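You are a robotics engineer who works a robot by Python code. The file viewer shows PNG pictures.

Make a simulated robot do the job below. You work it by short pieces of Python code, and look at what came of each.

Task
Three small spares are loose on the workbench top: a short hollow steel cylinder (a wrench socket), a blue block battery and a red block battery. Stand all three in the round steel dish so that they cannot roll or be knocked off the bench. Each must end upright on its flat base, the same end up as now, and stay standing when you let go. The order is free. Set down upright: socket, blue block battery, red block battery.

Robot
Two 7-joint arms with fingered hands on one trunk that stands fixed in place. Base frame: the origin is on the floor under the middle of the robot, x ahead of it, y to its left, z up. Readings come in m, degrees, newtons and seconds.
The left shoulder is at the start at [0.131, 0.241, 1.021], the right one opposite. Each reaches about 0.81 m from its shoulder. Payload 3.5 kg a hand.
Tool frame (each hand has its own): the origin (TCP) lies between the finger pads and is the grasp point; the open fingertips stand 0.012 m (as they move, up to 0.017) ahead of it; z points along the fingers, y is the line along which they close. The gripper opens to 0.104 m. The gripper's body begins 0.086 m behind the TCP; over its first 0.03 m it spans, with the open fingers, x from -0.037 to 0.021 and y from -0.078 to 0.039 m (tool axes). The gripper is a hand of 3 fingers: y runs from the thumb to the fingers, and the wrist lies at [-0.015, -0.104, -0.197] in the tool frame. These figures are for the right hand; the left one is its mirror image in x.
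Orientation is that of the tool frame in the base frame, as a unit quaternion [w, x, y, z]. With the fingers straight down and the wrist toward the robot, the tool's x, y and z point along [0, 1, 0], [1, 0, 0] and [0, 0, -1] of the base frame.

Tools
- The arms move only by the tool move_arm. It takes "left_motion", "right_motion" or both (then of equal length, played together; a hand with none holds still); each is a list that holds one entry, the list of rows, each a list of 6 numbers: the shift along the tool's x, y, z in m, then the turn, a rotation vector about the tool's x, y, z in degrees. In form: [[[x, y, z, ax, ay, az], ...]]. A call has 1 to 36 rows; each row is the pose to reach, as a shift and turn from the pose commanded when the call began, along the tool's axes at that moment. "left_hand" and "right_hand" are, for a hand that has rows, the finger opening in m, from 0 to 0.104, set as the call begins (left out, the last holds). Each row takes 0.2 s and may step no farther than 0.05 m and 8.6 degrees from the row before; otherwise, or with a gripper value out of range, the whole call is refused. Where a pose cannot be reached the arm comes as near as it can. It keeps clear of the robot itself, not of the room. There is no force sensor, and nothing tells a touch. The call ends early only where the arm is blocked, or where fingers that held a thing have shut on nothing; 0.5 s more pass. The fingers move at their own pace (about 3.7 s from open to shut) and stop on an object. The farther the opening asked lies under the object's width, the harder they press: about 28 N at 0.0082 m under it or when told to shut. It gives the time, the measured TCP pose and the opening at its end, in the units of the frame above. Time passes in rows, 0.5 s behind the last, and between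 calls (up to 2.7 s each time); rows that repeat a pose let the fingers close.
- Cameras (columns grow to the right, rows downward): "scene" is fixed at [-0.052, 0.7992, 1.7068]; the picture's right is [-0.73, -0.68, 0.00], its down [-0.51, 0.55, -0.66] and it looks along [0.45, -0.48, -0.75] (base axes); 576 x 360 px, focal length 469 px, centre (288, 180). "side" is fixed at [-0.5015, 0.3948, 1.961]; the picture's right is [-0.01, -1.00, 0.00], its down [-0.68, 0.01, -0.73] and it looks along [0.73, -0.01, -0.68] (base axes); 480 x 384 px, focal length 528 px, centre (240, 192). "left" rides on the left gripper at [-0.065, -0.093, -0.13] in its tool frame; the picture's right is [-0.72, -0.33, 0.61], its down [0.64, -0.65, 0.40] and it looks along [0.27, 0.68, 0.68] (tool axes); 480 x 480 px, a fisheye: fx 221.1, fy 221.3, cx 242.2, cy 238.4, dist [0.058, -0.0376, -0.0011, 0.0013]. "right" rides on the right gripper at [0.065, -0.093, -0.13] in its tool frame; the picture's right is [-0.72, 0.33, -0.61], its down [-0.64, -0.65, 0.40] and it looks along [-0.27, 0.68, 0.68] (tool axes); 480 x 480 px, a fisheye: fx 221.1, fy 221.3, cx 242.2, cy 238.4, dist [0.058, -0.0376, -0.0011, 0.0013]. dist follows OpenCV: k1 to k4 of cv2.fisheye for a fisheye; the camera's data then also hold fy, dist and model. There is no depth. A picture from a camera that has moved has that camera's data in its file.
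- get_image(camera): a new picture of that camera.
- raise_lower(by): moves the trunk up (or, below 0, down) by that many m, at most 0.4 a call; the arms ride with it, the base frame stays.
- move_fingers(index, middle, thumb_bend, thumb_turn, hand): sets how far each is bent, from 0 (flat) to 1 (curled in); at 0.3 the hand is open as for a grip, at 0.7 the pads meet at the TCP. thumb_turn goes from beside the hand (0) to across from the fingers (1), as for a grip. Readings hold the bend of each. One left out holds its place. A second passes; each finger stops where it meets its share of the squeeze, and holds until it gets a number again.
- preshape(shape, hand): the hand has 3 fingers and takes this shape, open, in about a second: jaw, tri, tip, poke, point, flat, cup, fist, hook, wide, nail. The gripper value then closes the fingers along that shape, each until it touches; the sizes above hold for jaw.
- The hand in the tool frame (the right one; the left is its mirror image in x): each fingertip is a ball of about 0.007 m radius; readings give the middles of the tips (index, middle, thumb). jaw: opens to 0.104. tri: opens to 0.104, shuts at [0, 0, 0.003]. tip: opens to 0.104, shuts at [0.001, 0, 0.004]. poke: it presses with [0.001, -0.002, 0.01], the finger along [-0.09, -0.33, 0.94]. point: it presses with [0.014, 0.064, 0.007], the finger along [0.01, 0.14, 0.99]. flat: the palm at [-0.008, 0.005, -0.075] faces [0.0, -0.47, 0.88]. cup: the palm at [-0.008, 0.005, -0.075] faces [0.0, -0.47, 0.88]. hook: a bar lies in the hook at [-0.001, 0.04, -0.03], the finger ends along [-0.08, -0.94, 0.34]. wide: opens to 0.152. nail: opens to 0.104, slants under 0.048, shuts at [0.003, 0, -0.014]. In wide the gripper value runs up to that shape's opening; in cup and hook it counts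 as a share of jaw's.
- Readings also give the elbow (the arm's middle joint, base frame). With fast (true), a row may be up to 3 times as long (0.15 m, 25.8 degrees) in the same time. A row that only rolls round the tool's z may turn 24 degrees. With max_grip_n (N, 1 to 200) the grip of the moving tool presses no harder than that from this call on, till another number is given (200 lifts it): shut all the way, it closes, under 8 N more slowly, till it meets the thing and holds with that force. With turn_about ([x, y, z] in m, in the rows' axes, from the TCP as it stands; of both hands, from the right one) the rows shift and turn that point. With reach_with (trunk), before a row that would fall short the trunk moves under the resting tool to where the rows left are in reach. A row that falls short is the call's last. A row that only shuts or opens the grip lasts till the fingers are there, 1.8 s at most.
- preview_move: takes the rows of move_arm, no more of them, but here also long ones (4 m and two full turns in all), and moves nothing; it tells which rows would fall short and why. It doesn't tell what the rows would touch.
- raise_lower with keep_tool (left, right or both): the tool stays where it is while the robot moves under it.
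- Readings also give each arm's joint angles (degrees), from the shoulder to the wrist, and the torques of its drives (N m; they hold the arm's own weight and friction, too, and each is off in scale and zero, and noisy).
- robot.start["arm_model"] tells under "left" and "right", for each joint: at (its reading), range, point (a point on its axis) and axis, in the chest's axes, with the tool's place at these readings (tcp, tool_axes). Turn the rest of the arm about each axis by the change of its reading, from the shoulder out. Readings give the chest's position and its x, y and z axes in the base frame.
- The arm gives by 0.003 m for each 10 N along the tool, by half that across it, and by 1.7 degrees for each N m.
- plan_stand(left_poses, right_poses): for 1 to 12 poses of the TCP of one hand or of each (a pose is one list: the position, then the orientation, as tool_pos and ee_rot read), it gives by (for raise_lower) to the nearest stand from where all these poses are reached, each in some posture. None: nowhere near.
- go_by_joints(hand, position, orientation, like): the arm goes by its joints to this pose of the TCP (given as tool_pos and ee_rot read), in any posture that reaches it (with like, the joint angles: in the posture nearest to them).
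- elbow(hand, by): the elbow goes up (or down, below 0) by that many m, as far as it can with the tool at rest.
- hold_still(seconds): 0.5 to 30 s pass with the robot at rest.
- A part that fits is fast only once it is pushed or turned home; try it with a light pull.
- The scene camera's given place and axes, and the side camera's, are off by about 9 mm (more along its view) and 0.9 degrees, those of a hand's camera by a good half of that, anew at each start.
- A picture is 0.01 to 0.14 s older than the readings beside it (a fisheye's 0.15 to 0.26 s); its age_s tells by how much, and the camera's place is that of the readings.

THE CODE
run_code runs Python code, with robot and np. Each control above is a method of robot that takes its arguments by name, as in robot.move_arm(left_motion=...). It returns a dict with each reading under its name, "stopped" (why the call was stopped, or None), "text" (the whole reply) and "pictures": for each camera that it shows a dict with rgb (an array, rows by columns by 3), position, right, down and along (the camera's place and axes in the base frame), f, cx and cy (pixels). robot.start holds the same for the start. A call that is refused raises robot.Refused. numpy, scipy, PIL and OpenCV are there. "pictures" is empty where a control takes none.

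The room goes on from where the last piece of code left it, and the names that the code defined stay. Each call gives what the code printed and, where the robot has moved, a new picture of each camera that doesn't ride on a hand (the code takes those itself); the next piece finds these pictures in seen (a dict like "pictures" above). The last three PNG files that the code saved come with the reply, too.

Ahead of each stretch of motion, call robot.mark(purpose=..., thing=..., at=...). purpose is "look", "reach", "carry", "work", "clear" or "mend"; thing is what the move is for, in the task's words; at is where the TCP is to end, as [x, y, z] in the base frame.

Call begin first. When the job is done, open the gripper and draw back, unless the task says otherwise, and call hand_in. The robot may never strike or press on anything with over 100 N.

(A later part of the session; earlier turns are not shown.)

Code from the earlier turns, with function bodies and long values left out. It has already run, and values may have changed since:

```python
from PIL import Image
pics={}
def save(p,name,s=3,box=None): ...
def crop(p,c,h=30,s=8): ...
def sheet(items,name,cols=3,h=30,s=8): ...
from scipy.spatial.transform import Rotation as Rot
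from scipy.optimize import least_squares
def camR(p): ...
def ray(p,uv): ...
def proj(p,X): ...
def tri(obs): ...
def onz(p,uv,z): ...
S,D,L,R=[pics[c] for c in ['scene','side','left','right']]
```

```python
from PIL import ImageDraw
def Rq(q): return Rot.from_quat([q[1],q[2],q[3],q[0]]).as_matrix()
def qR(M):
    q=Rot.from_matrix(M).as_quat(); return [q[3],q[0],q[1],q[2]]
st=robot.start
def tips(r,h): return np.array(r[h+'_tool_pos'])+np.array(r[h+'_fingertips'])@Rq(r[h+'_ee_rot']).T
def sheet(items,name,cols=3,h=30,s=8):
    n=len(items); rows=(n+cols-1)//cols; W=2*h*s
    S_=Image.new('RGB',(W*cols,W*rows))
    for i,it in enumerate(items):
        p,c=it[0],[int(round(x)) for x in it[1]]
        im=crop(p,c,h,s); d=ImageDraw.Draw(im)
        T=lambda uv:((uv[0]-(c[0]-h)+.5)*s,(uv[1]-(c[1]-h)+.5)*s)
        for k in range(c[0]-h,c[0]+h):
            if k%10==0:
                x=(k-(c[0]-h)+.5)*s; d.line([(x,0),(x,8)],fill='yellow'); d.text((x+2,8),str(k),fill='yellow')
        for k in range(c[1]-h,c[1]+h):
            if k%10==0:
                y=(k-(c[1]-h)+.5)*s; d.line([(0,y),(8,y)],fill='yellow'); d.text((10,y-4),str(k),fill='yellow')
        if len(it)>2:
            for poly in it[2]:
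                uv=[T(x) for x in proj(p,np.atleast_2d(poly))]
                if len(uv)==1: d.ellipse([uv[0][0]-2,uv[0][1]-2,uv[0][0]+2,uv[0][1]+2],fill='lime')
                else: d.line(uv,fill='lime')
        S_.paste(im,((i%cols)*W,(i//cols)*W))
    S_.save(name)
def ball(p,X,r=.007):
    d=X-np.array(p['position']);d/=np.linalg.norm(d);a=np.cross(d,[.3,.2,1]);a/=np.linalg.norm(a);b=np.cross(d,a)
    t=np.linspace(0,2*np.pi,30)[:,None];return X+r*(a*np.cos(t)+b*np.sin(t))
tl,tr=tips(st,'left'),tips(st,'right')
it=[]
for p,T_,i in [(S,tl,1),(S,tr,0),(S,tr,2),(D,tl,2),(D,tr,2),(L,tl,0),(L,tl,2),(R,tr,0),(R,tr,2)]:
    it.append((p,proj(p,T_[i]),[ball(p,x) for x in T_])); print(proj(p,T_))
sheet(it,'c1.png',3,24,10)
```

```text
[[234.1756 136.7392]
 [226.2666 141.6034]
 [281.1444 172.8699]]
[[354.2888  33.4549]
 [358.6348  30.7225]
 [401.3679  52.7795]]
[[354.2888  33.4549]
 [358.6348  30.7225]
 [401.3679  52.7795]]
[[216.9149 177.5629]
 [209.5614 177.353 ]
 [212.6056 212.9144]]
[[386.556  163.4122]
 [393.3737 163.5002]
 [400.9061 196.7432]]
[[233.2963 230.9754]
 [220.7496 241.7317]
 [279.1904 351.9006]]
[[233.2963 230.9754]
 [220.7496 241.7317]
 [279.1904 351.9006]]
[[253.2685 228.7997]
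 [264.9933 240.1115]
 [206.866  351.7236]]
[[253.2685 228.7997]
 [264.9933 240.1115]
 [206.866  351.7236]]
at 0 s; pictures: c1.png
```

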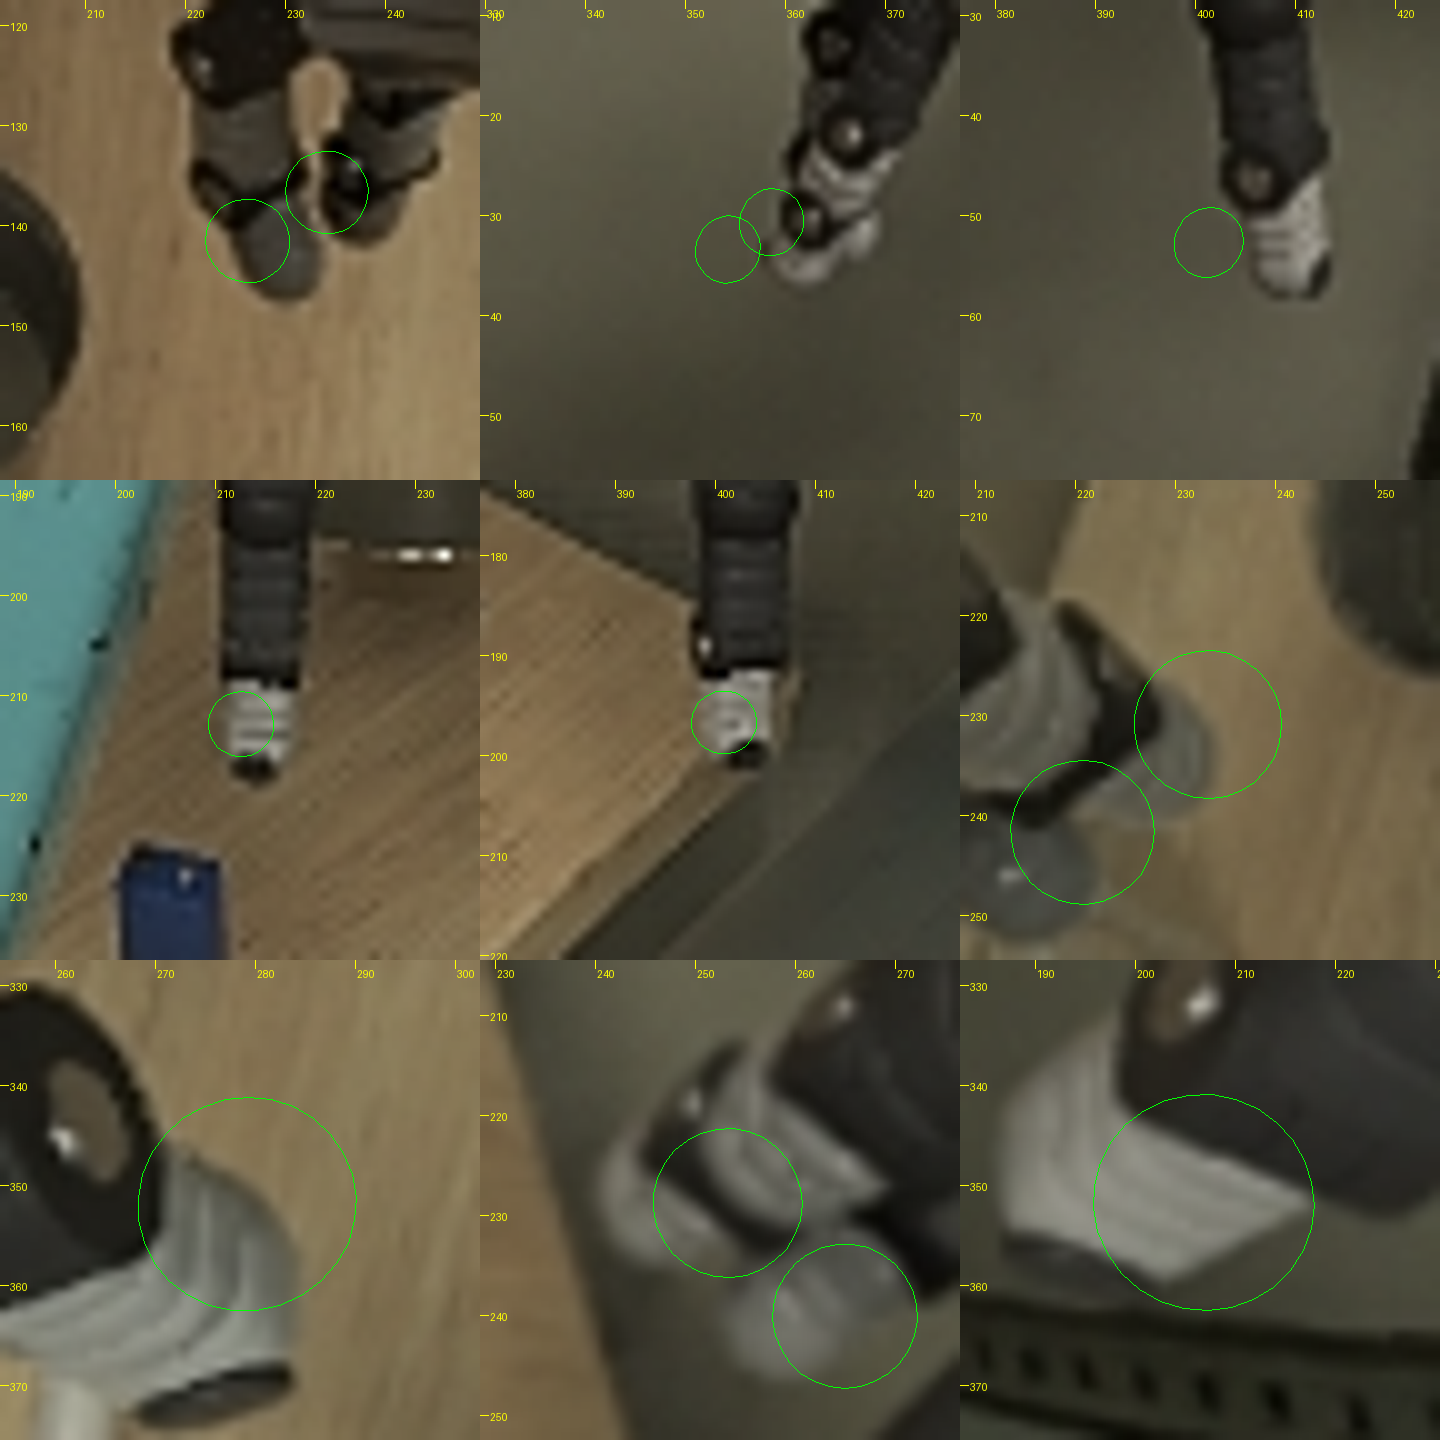

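```python
CAMS=['scene','side','left','right']
for c in CAMS: pics[c]['cam']=c
def corr(p,E=None):
    e=(ERR if E is None else E)[p['cam']]; q=dict(p); M=camR(p)
    q['position']=np.array(p['position'])+M@e[:3]; M2=M@Rot.from_rotvec(e[3:]).as_matrix()
    q['right'],q['down'],q['along']=M2.T; return q
OBS={ 'corner':[(S,(118.5,73.2)),(D,(259,111.2)),(L,(248.2,134.8)),(R,(200.7,105.8))],
'corner2':[(L,(413.6,92.3)),(R,(246.6,265))],
'nb1':[(S,(222.2,107.3)),(D,(294.3,169.7)),(L,(315,144.3)),(R,(166.8,154.5))],
'nb2':[(S,(232.8,73.8)),(D,(327.7,151.2)),(L,(324.8,111.3)),(R,(214.3,169.2))],
'nb3':[(D,(376.8,184.7)),(L,(391.3,102.6)),(R,(223.6,235))],
'ring':[(S,(244.4,346.3)),(L,(288.6,420.6))],
'sd':[(D,(196.8,328.8)),(L,(357.4,421))],
'knot1':[(S,(234,239.4)),(L,(309,302.8))],
'knot2':[(D,(250.6,194.3)),(L,(297.5,198))],
'pen':[(D,(122.7,301.5)),(L,(254,420))],
'bt1':[(S,(212.8,213.5)),(D,(207.2,228)),(L,(284.5,277.6))],
'bt2':[(S,(206.5,215.7)),(D,(202.8,226)),(L,(277.8,280.2))],
'rt1':[(S,(128,325.3)),(D,(108,251)),(L,(205.4,372))],
'rt2':[(S,(135.4,324.7)),(D,(111,253)),(L,(209,374))],
'sock':[(S,(351.5,226.5)),(L,(444.2,313))],
}
PLANE={'corner','corner2','knot1','knot2'}
KN=[(S,(229.6,143.5),tl[1],.8),(S,(237.6,138.2),tl[0],.8),(S,(362,33.3),tr[0],.8),(S,(409.3,54.0),tr[2],1.2),(D,(214.3,214.5),tl[2],1.),(D,(402.7,197.3),tr[2],1.),
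(L,(226.8,233.5),tl[0],1.2),(L,(214.3,244.8),tl[1],1.2),(L,(273,359),tl[2],3),(R,(247.5,228.5),tr[0],1.2),(R,(260,239.5),tr[1],1.2),(R,(197.5,349),tr[2],3)]
def BA(verbose=True):
    global ERR,PT,ZT
    names=list(OBS)
    x0=np.concatenate([np.zeros(24),[0.89]]+[tri(OBS[n])[0] for n in names])
    def f(x):
        E={c:x[6*i:6*i+6] for i,c in enumerate(CAMS)}; r=[]; cache={}
        def C(p):
            if id(p) not in cache: cache[id(p)]=corr(p,E)
            return cache[id(p)]
        for c in CAMS:
            k=1 if c in('scene','side') else .6
            r+=list(E[c][:3]/(np.array([.005,.005,.008])*k))+list(E[c][3:]/np.radians(.55*k))
        for i,n in enumerate(names):
            X=x[25+3*i:28+3*i]
            for p,uv in OBS[n]: r+=list((proj(C(p),X)-uv)/.45)
            if n in PLANE: r.append((X[2]-x[24])/.0005)
        for p,uv,X,s in KN: r+=list((proj(C(p),X)-uv)/s)
        return np.array(r)
    so=least_squares(f,x0,loss='soft_l1',f_scale=2,x_scale=.01); x=so.x
    sd=np.sqrt(np.diag(np.linalg.inv(so.jac.T@so.jac)))
    ERR={c:x[6*i:6*i+6] for i,c in enumerate(CAMS)}; ZT=x[24]; PT={n:x[25+3*i:28+3*i] for i,n in enumerate(names)}
    if verbose:
        print('cost',so.cost,len(so.fun)-len(x),'ZT',ZT,sd[24])
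        for c in CAMS: print(c,ERR[c][:3],np.degrees(ERR[c][3:]))
        for i,n in enumerate(names): print(n,PT[n],sd[25+3*i:28+3*i],[np.round(proj(corr(p),PT[n])-uv,1).tolist() for p,uv in OBS[n]])
        print([np.round(proj(corr(p),X)-uv,1).tolist() for p,uv,X,s in KN])
BA()
sheet([(S,(178,155)),(L,(270,202)),(R,(100,115)),(D,(235,180))],'c1.png',2,40,9)
```

```text
cost 16.146332663731876 64 ZT 0.8848302539230981 0.0029145317865954066
scene [-0.0015 -0.0032  0.0198] [ 0.1132 -0.4437 -0.4792]
side [ 0.0031  0.0005 -0.0005] [ 0.1752 -0.3409  0.295 ]
left [ 0.0054 -0.0017  0.006 ] [ 0.3095 -0.2022 -0.3475]
right [ 0.0049 -0.0005 -0.0014] [-0.3982  0.0397 -0.3708]
corner [1.0863 0.3169 0.8848] [0.0056 0.0021 0.0029] [[0.1, -0.1], [-0.3, -0.3], [0.1, -0.1], [-0.2, 0.1]]
corner2 [ 0.6538 -0.1165  0.8849] [0.0033 0.0031 0.0029] [[-0.3, 0.1], [0.0, 0.3]]
nb1 [0.7454 0.2185 0.8959] [0.0034 0.0015 0.0029] [[-0.1, -0.0], [0.1, 0.0], [0.0, -0.0], [-0.0, -0.0]]
nb2 [0.8322 0.1037 0.8982] [0.0043 0.002  0.0033] [[-0.1, 0.0], [0.0, 0.1], [0.1, -0.1], [0.0, -0.1]]
nb3 [ 0.6665 -0.0207  0.8996] [0.0039 0.0023 0.0038] [[-0.2, 0.3], [-0.0, -0.1], [0.2, 0.0]]
ring [0.2371 0.6088 0.8887] [0.0017 0.0016 0.0028] [[0.0, 0.0], [-0.0, -0.0]]
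sd [0.1848 0.4941 0.8905] [0.0017 0.0013 0.0028] [[-0.2, -0.1], [0.1, -0.0]]
knot1 [0.4192 0.4705 0.8848] [0.0017 0.0012 0.0029] [[-0.1, -0.1], [0.0, 0.1]]
knot2 [0.6482 0.357  0.8848] [0.0031 0.0014 0.003 ] [[-0.0, -0.1], [0.1, 0.0]]
pen [0.2619 0.678  0.8931] [0.002  0.0021 0.003 ] [[0.0, 0.0], [-0.0, -0.0]]
bt1 [0.4718 0.4761 0.929 ] [0.002  0.0012 0.0028] [[0.0, 0.4], [0.7, -0.4], [-0.2, 0.1]]
bt2 [0.4752 0.4892 0.9318] [0.002  0.0012 0.0027] [[0.1, 0.2], [0.2, 0.1], [-0.2, -0.1]]
rt1 [0.3932 0.7307 0.9292] [0.002  0.0021 0.0027] [[0.1, -0.0], [-0.1, 0.0], [0.0, -0.0]]
rt2 [0.385  0.7214 0.9298] [0.002  0.002  0.0027] [[-0.0, -0.2], [-0.1, 0.2], [-0.0, 0.0]]
sock [0.2531 0.2955 0.9144] [0.0013 0.0015 0.0037] [[0.0, -0.0], [-0.0, -0.0]]
[[0.0, -0.5], [0.2, -0.1], [-0.8, 0.2], [0.1, -0.5], [0.1, -0.1], [0.2, 0.0], [1.2, 0.2], [0.9, -0.1], [-1.1, 1.6], [0.5, -0.6], [-0.3, -0.3], [1.5, 0.2]]
at 0 s; pictures: c1.png
```

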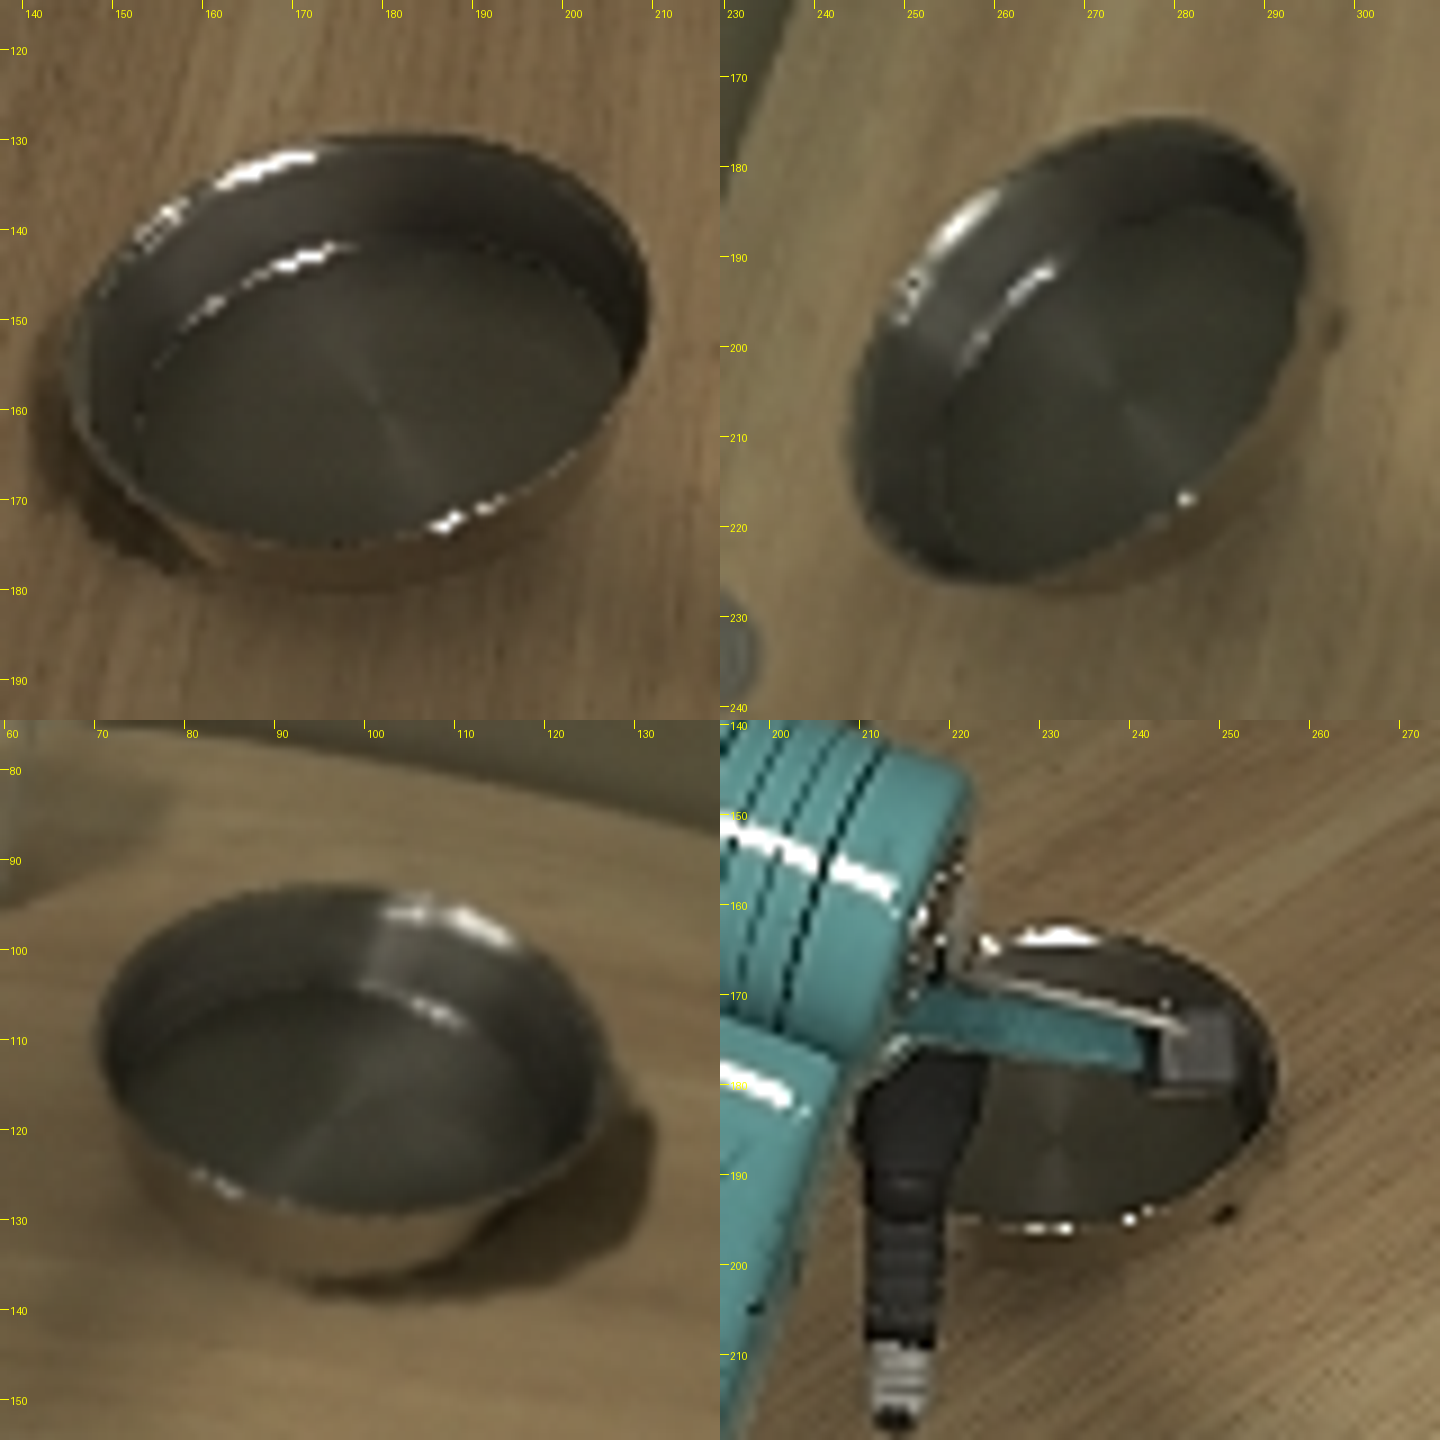

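```python
def circ(c,r,n=60):
    t=np.linspace(0,2*np.pi,n);return np.array(c)+np.stack([r*np.cos(t),r*np.sin(t),0*t],1)
def fitcirc(obs,x0):
    def f(x):
        return [np.linalg.norm(onz(corr(p),uv,x[2])[:2]-x[:2])-x[3] for p,us in obs for uv in us]
    so=least_squares(f,x0);return so.x,np.std(so.fun)
rimobs=[(S,[(145.3,155),(182,129.2),(209.7,149),(175,175.5),(200,133.8),(152,169),(201,166),(155,138)])
,(L,[(278,174.6),(294.7,191),(244,211),(260,226.5),(281.5,217.3),(255,185.5),(290,180)]),
(R,[(70.2,111),(97,92.7),(127.3,114),(102,129.8),(84,127),(116,98.3),(80,96.7)]),
(D,[(232,163),(256.5,179),(232,196.3),(248,167.5),(249,191)])]
rim,e=fitcirc(rimobs,[.67,.41,.92,.07]);print(rim,e)
flobs=[(S,[(153.5,162),(183,141),(200,146),(206,154),(162,148.5)]),(L,[(282,184),(254.5,212),(291,188),(266,192)]),(R,[(95,104.5),(80,109),(74,116),(117,117),(109,107.5)])]
fl,e=fitcirc(flobs,[.67,.41,.89,.06]);print(fl,e)
def boxl(c,yaw,a,b,z0,z1):
    M=Rot.from_euler('z',yaw,degrees=True).as_matrix()
    q=np.array([[a,b,0],[-a,b,0],[-a,-b,0],[a,-b,0],[a,b,0]])/2@M.T+[c[0],c[1],0]
    return [q+[0,0,z0],q+[0,0,z1]]+[np.array([x+[0,0,z0],x+[0,0,z1]]) for x in q[:4]]
bc=(PT['bt1']+PT['bt2'])/2; rc=(PT['rt1']+PT['rt2'])/2; sc=PT['sock']
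def ang(v): return np.degrees(np.arctan2(v[1],v[0]))
print(ang(PT['bt2']-PT['bt1']),ang(PT['rt1']-PT['rt2']))
for p,a,b in [(S,(208.5,233.5),(219.5,229)),(L,(288,290.8),(297.5,287)),(S,(131,341.5),(145,340))]:
    A,B=onz(corr(p),a,ZT),onz(corr(p),b,ZT);print(A,B,ang(A-B),np.linalg.norm(A-B))
bb=boxl(bc,72,.026,.017,ZT,ZT+.045); rb=boxl(rc,48,.026,.017,ZT,ZT+.045); sk=[circ(sc,.01),circ([sc[0],sc[1],ZT],.01)]
cS,cD,cL,cR=map(corr,(S,D,L,R))
sheet([(cS,(212,222),bb),(cS,(135,330),rb),(cS,(351,232),sk),(cD,(206,233),bb),(cD,(111,258),rb),(cL,(443,313),sk),(cL,(287,283),bb),(cL,(215,373),rb),(cR,(20,138),bb)],'crops.png',3,20,12)
print('beaker top',tri([(cS,(107.7,192.5)),(cD,(164.5,175.5))]))
print('cap',tri([(cS,(73.5,230)),(cD,(123,181))]))
print('spray',tri([(cS,(20,238)),(cD,(79,162))]))
print('sponge',tri([(cD,(294,240)),(cL,(396,218)),(cR,(58,220))]))
```

```text
[0.6727 0.4137 0.9249 0.0742] 0.00127973012649623
[0.6722 0.4117 0.8978 0.0604] 0.001578844899978182
75.77041436877063 48.6216493904017
[0.4685 0.4976 0.8848] [0.4606 0.4742 0.8848] 71.46675340986171 0.024688113854591437
[0.4676 0.4955 0.8848] [0.4616 0.4742 0.8848] 74.09442583393574 0.022120889346435545
[0.389  0.7407 0.8848] [0.3735 0.722  0.8848] 50.22263201885456 0.024295571490193287
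beaker top (array([0.6386, 0.6042, 0.9702]), [[-0.1, -0.2], [-0.0, 0.2]])
cap (array([0.564 , 0.7044, 1.0166]), [[-0.2, -0.5], [-0.1, 0.4]])
spray (array([0.4908, 0.7797, 1.1452]), [[-0.2, -0.3], [-0.0, 0.3]])
sponge (array([0.4306, 0.2473, 0.9143]), [[0.1, 1.8], [-0.6, -2.4], [-0.7, -1.0]])
at 0 s; pictures: crops.png
```

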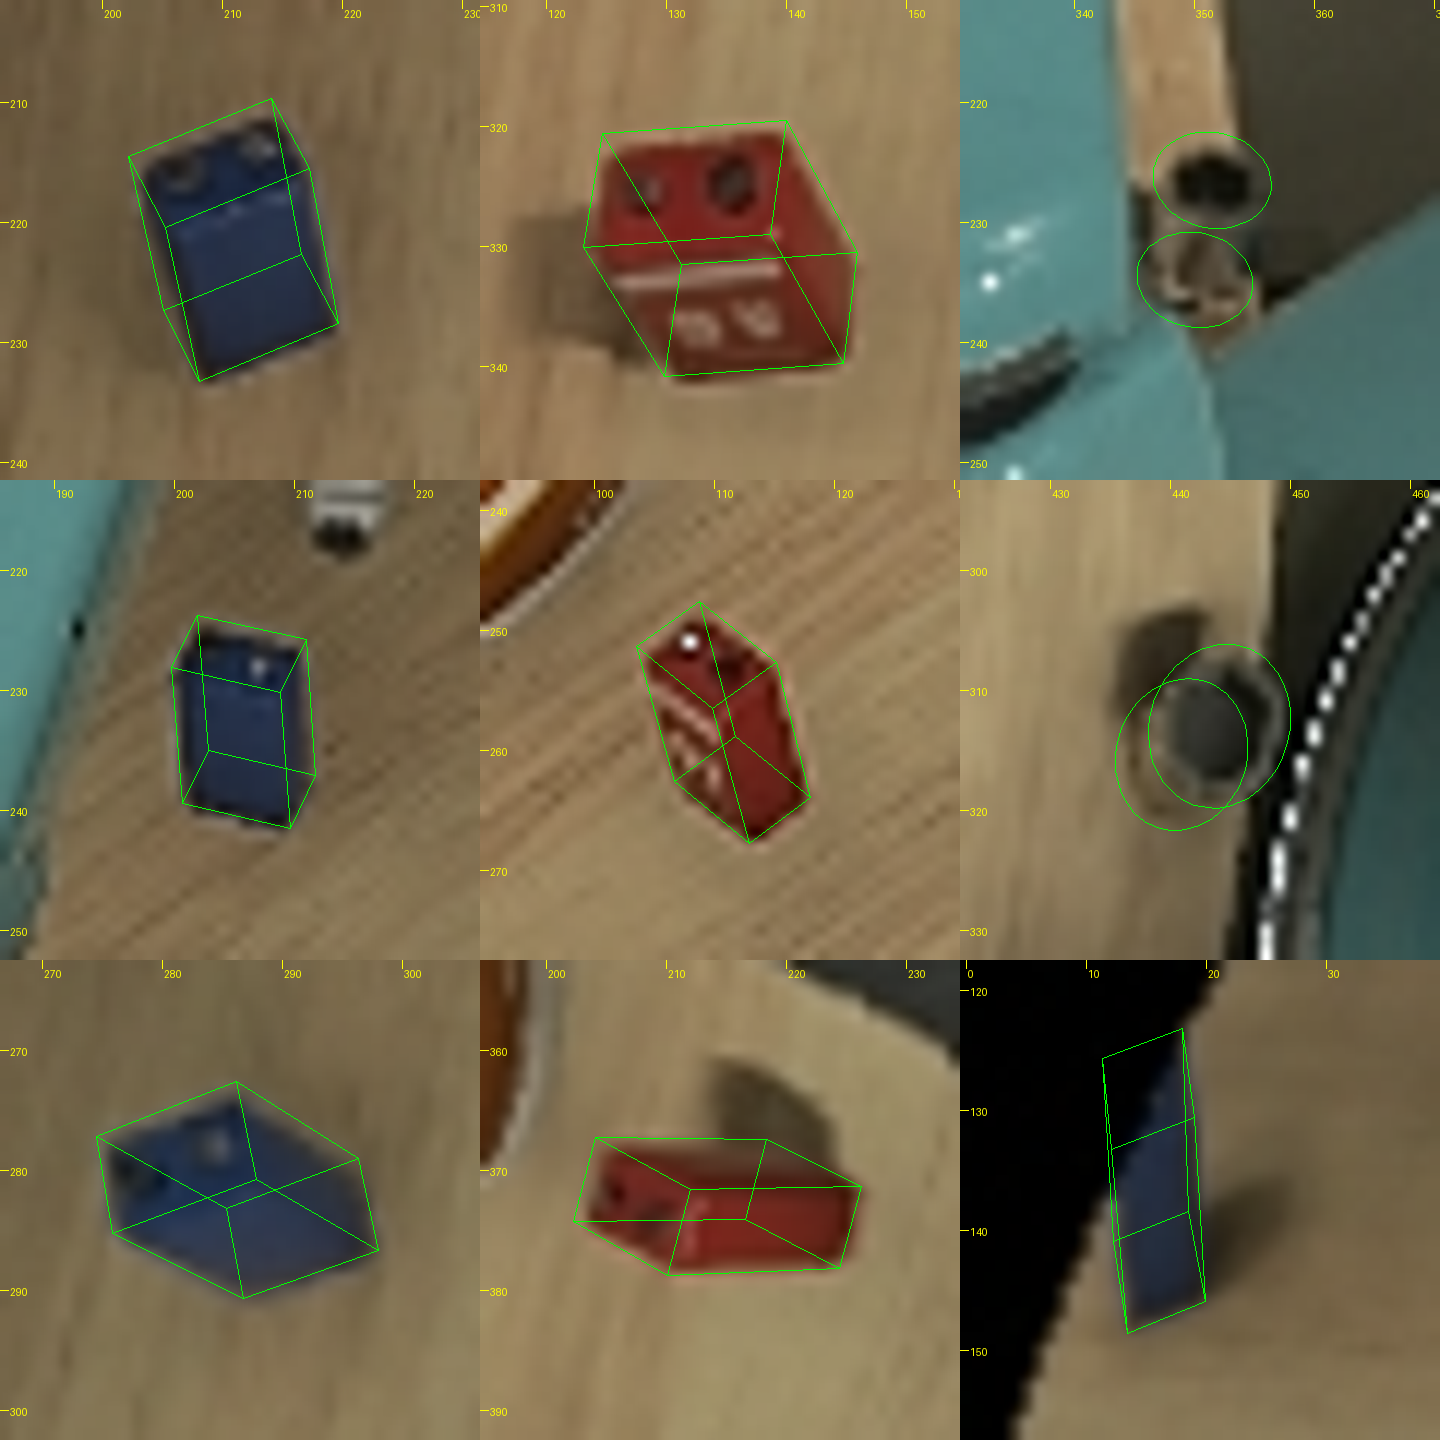

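```python
print('shelf corner top',tri([(cD,(301,0)),(cL,(177,3))]),tri([(cD,(301,8)),(cL,(183,9))]))
def TR(yaw,tilt=0,roll=0):
    B=np.array([[0,1,0],[1,0,0],[0,0,-1.]]).T
    return Rot.from_euler('z',yaw,degrees=True).as_matrix()@Rot.from_euler('y',-tilt,degrees=True).as_matrix()@Rot.from_euler('x',roll,degrees=True).as_matrix()@B
cmdP=np.array(st['left_tool_pos']);cmdR=Rq(st['left_ee_rot'])
def row(P,M,P0=None,R0=None):
    P0=cmdP if P0 is None else P0;R0=cmdR if R0 is None else R0
    return list(map(float,R0.T@(np.array(P)-P0)))+list(map(float,Rot.from_matrix(R0.T@M).as_rotvec(degrees=True)))
def pv(ws):
    r=robot.preview_move(left_motion=[[row(*w) for w in ws]]);return r
for yaw in [-45,-70,-90,-110,-135]:
    print(yaw,robot.plan_stand(left_poses=[[.253,.2955,.902]+qR(TR(yaw))])['text'])
    print(pv([([.253,.2955,1.0],TR(yaw)),([.253,.2955,.902],TR(yaw))])['text'])
for yaw in [-45,-20,0,20,45,90]:
    print('dish',yaw,pv([([.673,.413,1.0],TR(yaw)),([.673,.413,.905],TR(yaw))])['text'])
for yaw in [-42,48,138]:
    print('red',yaw,pv([([.389,.726,1.0],TR(yaw)),([.389,.726,.915],TR(yaw))])['text'])
```

```text
shelf corner top (array([0.8429, 0.2246, 1.3929]), [[-0.2, -0.0], [0.2, -0.1]]) (array([0.8473, 0.2241, 1.3701]), [[-0.7, -0.2], [0.8, -0.4]])
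-45 by: 0.3
left hand would fall short: row 1, 2 (row 1: joint 4 at its end (1 is at the shoulder); short by 0.004 m and 0.0 degrees; the last pose is in reach with the trunk moved by 0.25 m; with reach_with the robot looks for a place from which the rows are in reach)
left fingertips at the last pose, as now bent (base frame): [[0.291, 0.251, 0.899], [0.304, 0.262, 0.898], [0.212, 0.338, 0.901]]
-70 by: -0.1
left hand would fall short: row 2 (row 2: joint 4 at its end (1 is at the shoulder); short by 0.062 m and 0.0 degrees; the last pose is in reach with the trunk moved by -0.1 m; with reach_with the robot looks for a place from which the rows are in reach)
left fingertips at the last pose, as now bent (base frame): [[0.268, 0.24, 0.899], [0.285, 0.244, 0.898], [0.234, 0.351, 0.901]]
-90 by: -0.1
left hand would fall short: row 2 (row 2: joint 4 at its end (1 is at the shoulder); short by 0.023 m and 0.0 degrees; the last pose is in reach with the trunk moved by -0.05 m; with reach_with the robot looks for a place from which the rows are in reach)
left fingertips at the last pose, as now bent (base frame): [[0.248, 0.238, 0.899], [0.265, 0.237, 0.898], [0.254, 0.355, 0.901]]
-110 by: 0.0
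every row is in reach
left fingertips at the last pose, as now bent (base frame): [[0.229, 0.244, 0.899], [0.244, 0.237, 0.898], [0.274, 0.352, 0.901]]
-135 by: 0.0
every row is in reach
left fingertips at the last pose, as now bent (base frame): [[0.209, 0.259, 0.899], [0.22, 0.247, 0.898], [0.296, 0.338, 0.9]]
dish -45 every row is in reach
left fingertips at the last pose, as now bent (base frame): [[0.711, 0.369, 0.902], [0.723, 0.381, 0.901], [0.632, 0.456, 0.903]]
dish -20 every row is in reach
left fingertips at the last pose, as now bent (base frame): [[0.726, 0.389, 0.902], [0.733, 0.405, 0.901], [0.618, 0.435, 0.903]]
dish 0 every row is in reach
left fingertips at the last pose, as now bent (base frame): [[0.732, 0.409, 0.902], [0.733, 0.426, 0.901], [0.615, 0.414, 0.903]]
dish 20 every row is in reach
left fingertips at the last pose, as now bent (base frame): [[0.73, 0.429, 0.902], [0.725, 0.445, 0.901], [0.618, 0.394, 0.903]]
dish 45 every row is in reach
left fingertips at the last pose, as now bent (base frame): [[0.719, 0.451, 0.902], [0.708, 0.464, 0.901], [0.632, 0.373, 0.903]]
dish 90 left hand would fall short: row 1, 2 (row 1: joint 2, 6 at its end (1 is at the shoulder); short by 0.016 m and 4.0 degrees; another posture of the arm reaches the last pose; with reach_with the robot looks for a place from which the rows are in reach)
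left fingertips at the last pose, as now bent (base frame): [[0.68, 0.473, 0.902], [0.663, 0.474, 0.901], [0.674, 0.356, 0.903]]
red -42 left hand would fall short: row 1, 2 (row 1: the arm is stretched; short by 0.047 m and 6.0 degrees; no clear posture reaches the last pose from here; it does with the tool turned by [30.0, 2.0, 0.0] degrees about the base axes; with reach_with the robot looks for a place from which the rows are in reach)
left fingertips at the last pose, as now bent (base frame): [[0.428, 0.684, 0.913], [0.44, 0.696, 0.912], [0.345, 0.766, 0.914]]
red 48 every row is in reach
left fingertips at the last pose, as now bent (base frame): [[0.432, 0.766, 0.913], [0.42, 0.778, 0.912], [0.35, 0.683, 0.914]]
red 138 every row is in reach
left fingertips at the last pose, as now bent (base frame): [[0.35, 0.77, 0.913], [0.338, 0.758, 0.912], [0.433, 0.687, 0.914]]
at 0 s; pictures: scene, side
```

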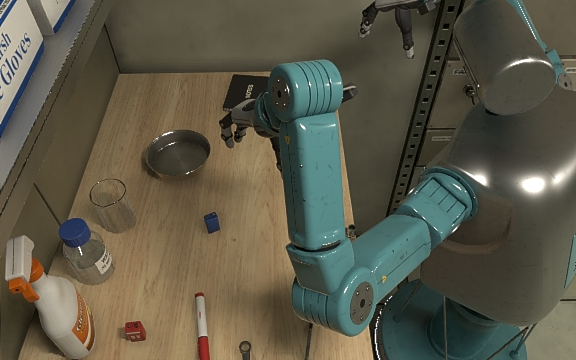

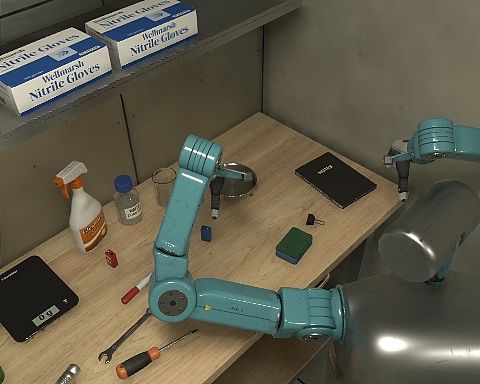

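```python
from scipy.interpolate import PchipInterpolator
from scipy.ndimage import gaussian_filter1d
def path(ws,vmax=.04,wmax=7.8,acc=.012,blend=.025,vend=None):
    # ws: rows of [x,y,z,yaw,tilt,roll], the first is the present pose
    W=np.array(ws,float);k=vmax/wmax;sc_=np.array([1,1,1,k,k,k])
    s=np.r_[0,np.cumsum(np.linalg.norm(np.diff(W*sc_,axis=0),axis=1))]
    n=max(int(s[-1]/.0005),20);ss=np.linspace(0,s[-1],n);Q=np.stack([np.interp(ss,s,W[:,i]) for i in range(6)],1)
    if len(W)>2:
        Qp=np.r_[2*Q[0]-Q[:0:-1],Q,2*Q[-1]-Q[-2::-1]]
        Q=gaussian_filter1d(Qp,blend/(ss[1]-ss[0]),axis=0,truncate=2.5)[n-1:2*n-1]
    Rs=Rot.from_matrix([TR(*q[3:]) for q in Q])
    dl=np.maximum(np.linalg.norm(np.diff(Q[:,:3],axis=0),axis=1),k*np.degrees((Rs[:-1].inv()*Rs[1:]).magnitude()))
    l=np.r_[0,np.cumsum(dl)];lm=(l[1:]+l[:-1])/2
    v=np.minimum(vmax,np.minimum(np.sqrt(2*acc*lm),np.sqrt(2*(vend or acc)*(l[-1]-lm))))
    t=np.r_[0,np.cumsum(dl/v)];N=int(np.ceil(t[-1]));tt=np.linspace(0,t[-1],N+1)[1:]
    out=np.stack([np.interp(tt,t,Q[:,i]) for i in range(6)],1);out[-1]=W[-1];return out
def rows(Q): return [row(q[:3],TR(*q[3:])) for q in Q]
cur=np.r_[cmdP,0,0,0]
Q1=path([cur,[.275,.335,1.03,-100,0,0],[.253,.2955,.965,-115,0,0]]);print(Q1)
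r=robot.preview_move(left_motion=[rows(np.r_[Q1,[[.253,.2955,.9,-115,0,0]]])]);print(r.keys(),r['text'])
Q2=[[.253,.2955,.9,-115,0,0],[.255,.298,.97,-115,0,0],[.35,.33,1.0,-100,0,0],[.5,.37,1.0,-70,0,0],[.665,.42,.98,-35,0,0],[.665,.42,.905,-35,0,0],[.665,.42,.99,-35,0,0],[.4735,.4826,.99,-18,0,0],[.4735,.4826,.915,-18,0,0],[.4735,.4826,.99,-18,0,0],[.70,.43,.99,-30,0,0],[.70,.43,.915,-30,0,0],[.70,.43,.99,-30,0,0]]
for ro in [-15,-20,-25,15,20,25]:
    Q3=[[.45,.55,1.03,-40,0,ro*.7],[.389,.726,1.0,-42,0,ro],[.389,.726,.915,-42,0,ro],[.389,.726,.98,-42,0,ro],[.45,.55,1.0,-40,0,ro],[.668,.38,.99,-35,0,ro],[.668,.38,.915,-35,0,ro]]
    print(ro,TR(-42,0,ro)@[.015,-.104,-.197],robot.preview_move(left_motion=[rows(np.r_[Q1[1::2],Q2,Q3])])['text'])
```

```text
[[   0.3524    0.4432    1.1578   -1.3692    0.        0.    ]
 [   0.3495    0.4392    1.153    -5.0568    0.        0.    ]
 [   0.3448    0.4326    1.1453  -11.0709    0.        0.    ]
 [   0.3388    0.4241    1.1353  -18.7712    0.        0.    ]
 [   0.3327    0.4156    1.1252  -26.5488    0.        0.    ]
 [   0.3266    0.407     1.1151  -34.3265    0.        0.    ]
 [   0.3204    0.3985    1.105   -42.1042    0.        0.    ]
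 [   0.3143    0.39      1.095   -49.8819    0.        0.    ]
 [   0.3082    0.3814    1.0849  -57.6595    0.        0.    ]
 [   0.3021    0.3729    1.0748  -65.4372    0.        0.    ]
 [   0.296     0.3644    1.0647  -73.2149    0.        0.    ]
 [   0.2899    0.3559    1.0546  -80.9926    0.        0.    ]
 [   0.2838    0.3473    1.0446  -88.7702    0.        0.    ]
 [   0.2774    0.3381    1.0332  -96.5479    0.        0.    ]
 [   0.2687    0.3235    1.0111 -104.2416    0.        0.    ]
 [   0.2601    0.3083    0.9861 -110.1376    0.        0.    ]
 [   0.2549    0.2989    0.9707 -113.6958    0.        0.    ]
 [   0.253     0.2955    0.965  -115.        0.        0.    ]]
dict_keys(['stopped', 'text', 'every row is in reach', 'left fingertips at the last pose, as now bent (base frame)', 'pictures']) every row is in reach
left fingertips at the last pose, as now bent (base frame): [[0.224, 0.246, 0.897], [0.239, 0.238, 0.896], [0.279, 0.35, 0.899]]
-15 [-0.0335  0.1182  0.1864] left hand would fall short: row 24, 25, 26, 27 (row 24: joint 6 at its end (1 is at the shoulder); short by 0.116 m and 3.0 degrees; another posture of the arm reaches the last pose; with reach_with the robot looks for a place from which the rows are in reach)
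left fingertips at the last pose, as now bent (base frame): [[0.713, 0.343, 0.914], [0.723, 0.356, 0.908], [0.62, 0.415, 0.913]]
-20 [-0.0228  0.1301  0.18  ] left hand would fall short: row 24, 25, 26, 27 (row 24: joint 5, 6 at its end (1 is at the shoulder); short by 0.13 m and 4.0 degrees; another posture of the arm reaches the last pose; with reach_with the robot looks for a place from which the rows are in reach)
left fingertips at the last pose, as now bent (base frame): [[0.713, 0.343, 0.914], [0.722, 0.355, 0.907], [0.62, 0.415, 0.913]]
-25 [-0.0125  0.1416  0.1722] left hand would fall short: row 24, 25, 26, 27, 28, 29 (row 24: joint 6 at its end (1 is at the shoulder); short by 0.15 m and 6.0 degrees; another posture of the arm reaches the last pose; with reach_with the robot looks for a place from which the rows are in reach)
left fingertips at the last pose, as now bent (base frame): [[0.713, 0.343, 0.915], [0.722, 0.355, 0.907], [0.62, 0.415, 0.913]]
15 [-0.1017  0.0425  0.1942] every row is in reach
left fingertips at the last pose, as now bent (base frame): [[0.714, 0.344, 0.911], [0.724, 0.357, 0.914], [0.621, 0.416, 0.913]]
20 [-0.1129  0.03    0.1902] every row is in reach
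left fingertips at the last pose, as now bent (base frame): [[0.714, 0.345, 0.91], [0.724, 0.357, 0.915], [0.621, 0.416, 0.913]]
25 [-0.1239  0.0178  0.1849] every row is in reach
left fingertips at the last pose, as now bent (base frame): [[0.714, 0.345, 0.91], [0.724, 0.357, 0.916], [0.621, 0.416, 0.913]]
at 0 s; pictures: scene, side
```

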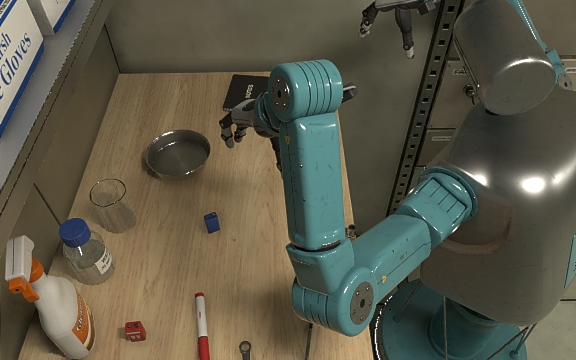

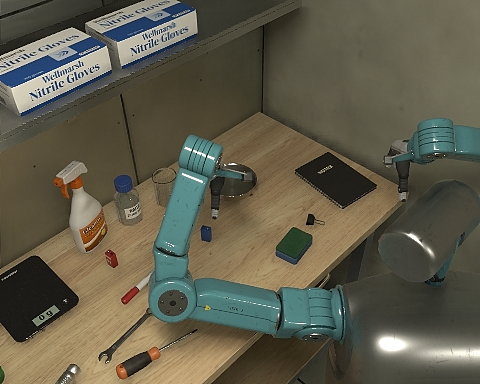

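```python
LOG=[]
def go(Q,hand=None,**kw):
    global cmdP,cmdR,cur,last
    a=dict(left_motion=[rows(Q)],**kw)
    if hand is not None:a['left_hand']=hand
    r=robot.move_arm(**a);last=r;LOG.append(r)
    cur=np.array(Q[-1],float);cmdP=cur[:3].copy();cmdR=TR(*cur[3:])
    print('stopped:',r['stopped'],'t',r['time_s'],'err',np.array(r['left_tool_pos'])-cmdP,Rot.from_matrix(cmdR.T@Rq(r['left_ee_rot'])).as_rotvec(degrees=True))
    for k in r:
        if k.startswith('left') or k.startswith('chest p'):print(' ',k,r[k])
    if r['stopped']:print(r['text'])
    return r
def snap(c):
    p=robot.get_image(camera=c)['pictures'][c];p['cam']=c;return p
robot.mark(purpose='reach',thing='socket',at=[.253,.2955,.903])
Q1=path([cur,[.275,.335,1.03,-100,0,0],[.252,.297,.955,-115,0,0]])
r=go(Q1,.05)
L1,S1,D1=snap('left'),snap('scene'),snap('side');r1=r
save(L1,'left.png',3)
sheet([(corr(p),proj(corr(p),sc),sk+[ball(p,x) for x in tips(r,'left')]) for p in (L1,S1,D1)],'crops.png',2,50,7)
```

```text
stopped: None t 4.3 err [ 0.0011 -0.0004  0.0004] [-0.0248 -0.1119 -0.5143]
  left_tool_pos [0.2531, 0.2966, 0.9554]
  left_ee_rot [0.0, 0.977, -0.212, -0.001]
  left_width 0.0499
  left_shape jaw
  left_bend [0.51, 0.51, 0.5, 1.0]
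  left_fingertips [[-0.0058, 0.0322, 0.0035], [0.0109, 0.0314, 0.0032], [0.0001, -0.0334, 0.0037]]
  left_joint angles [24.0, 77.0, 36.6, 137.4, 148.6, -105.5, -46.6]
  left_joint torques [3.32, 8.88, 3.58, -1.0, 0.51, 0.36, 0.08]
  left_elbow [0.1593, 0.5387, 0.9728]
  left joints allow a turn about the tool's z of [100.0, -40.0]
  chest position [0.1132, 0.0002, 1.028]
at 4 s; pictures: scene, side, left.png, crops.png
```

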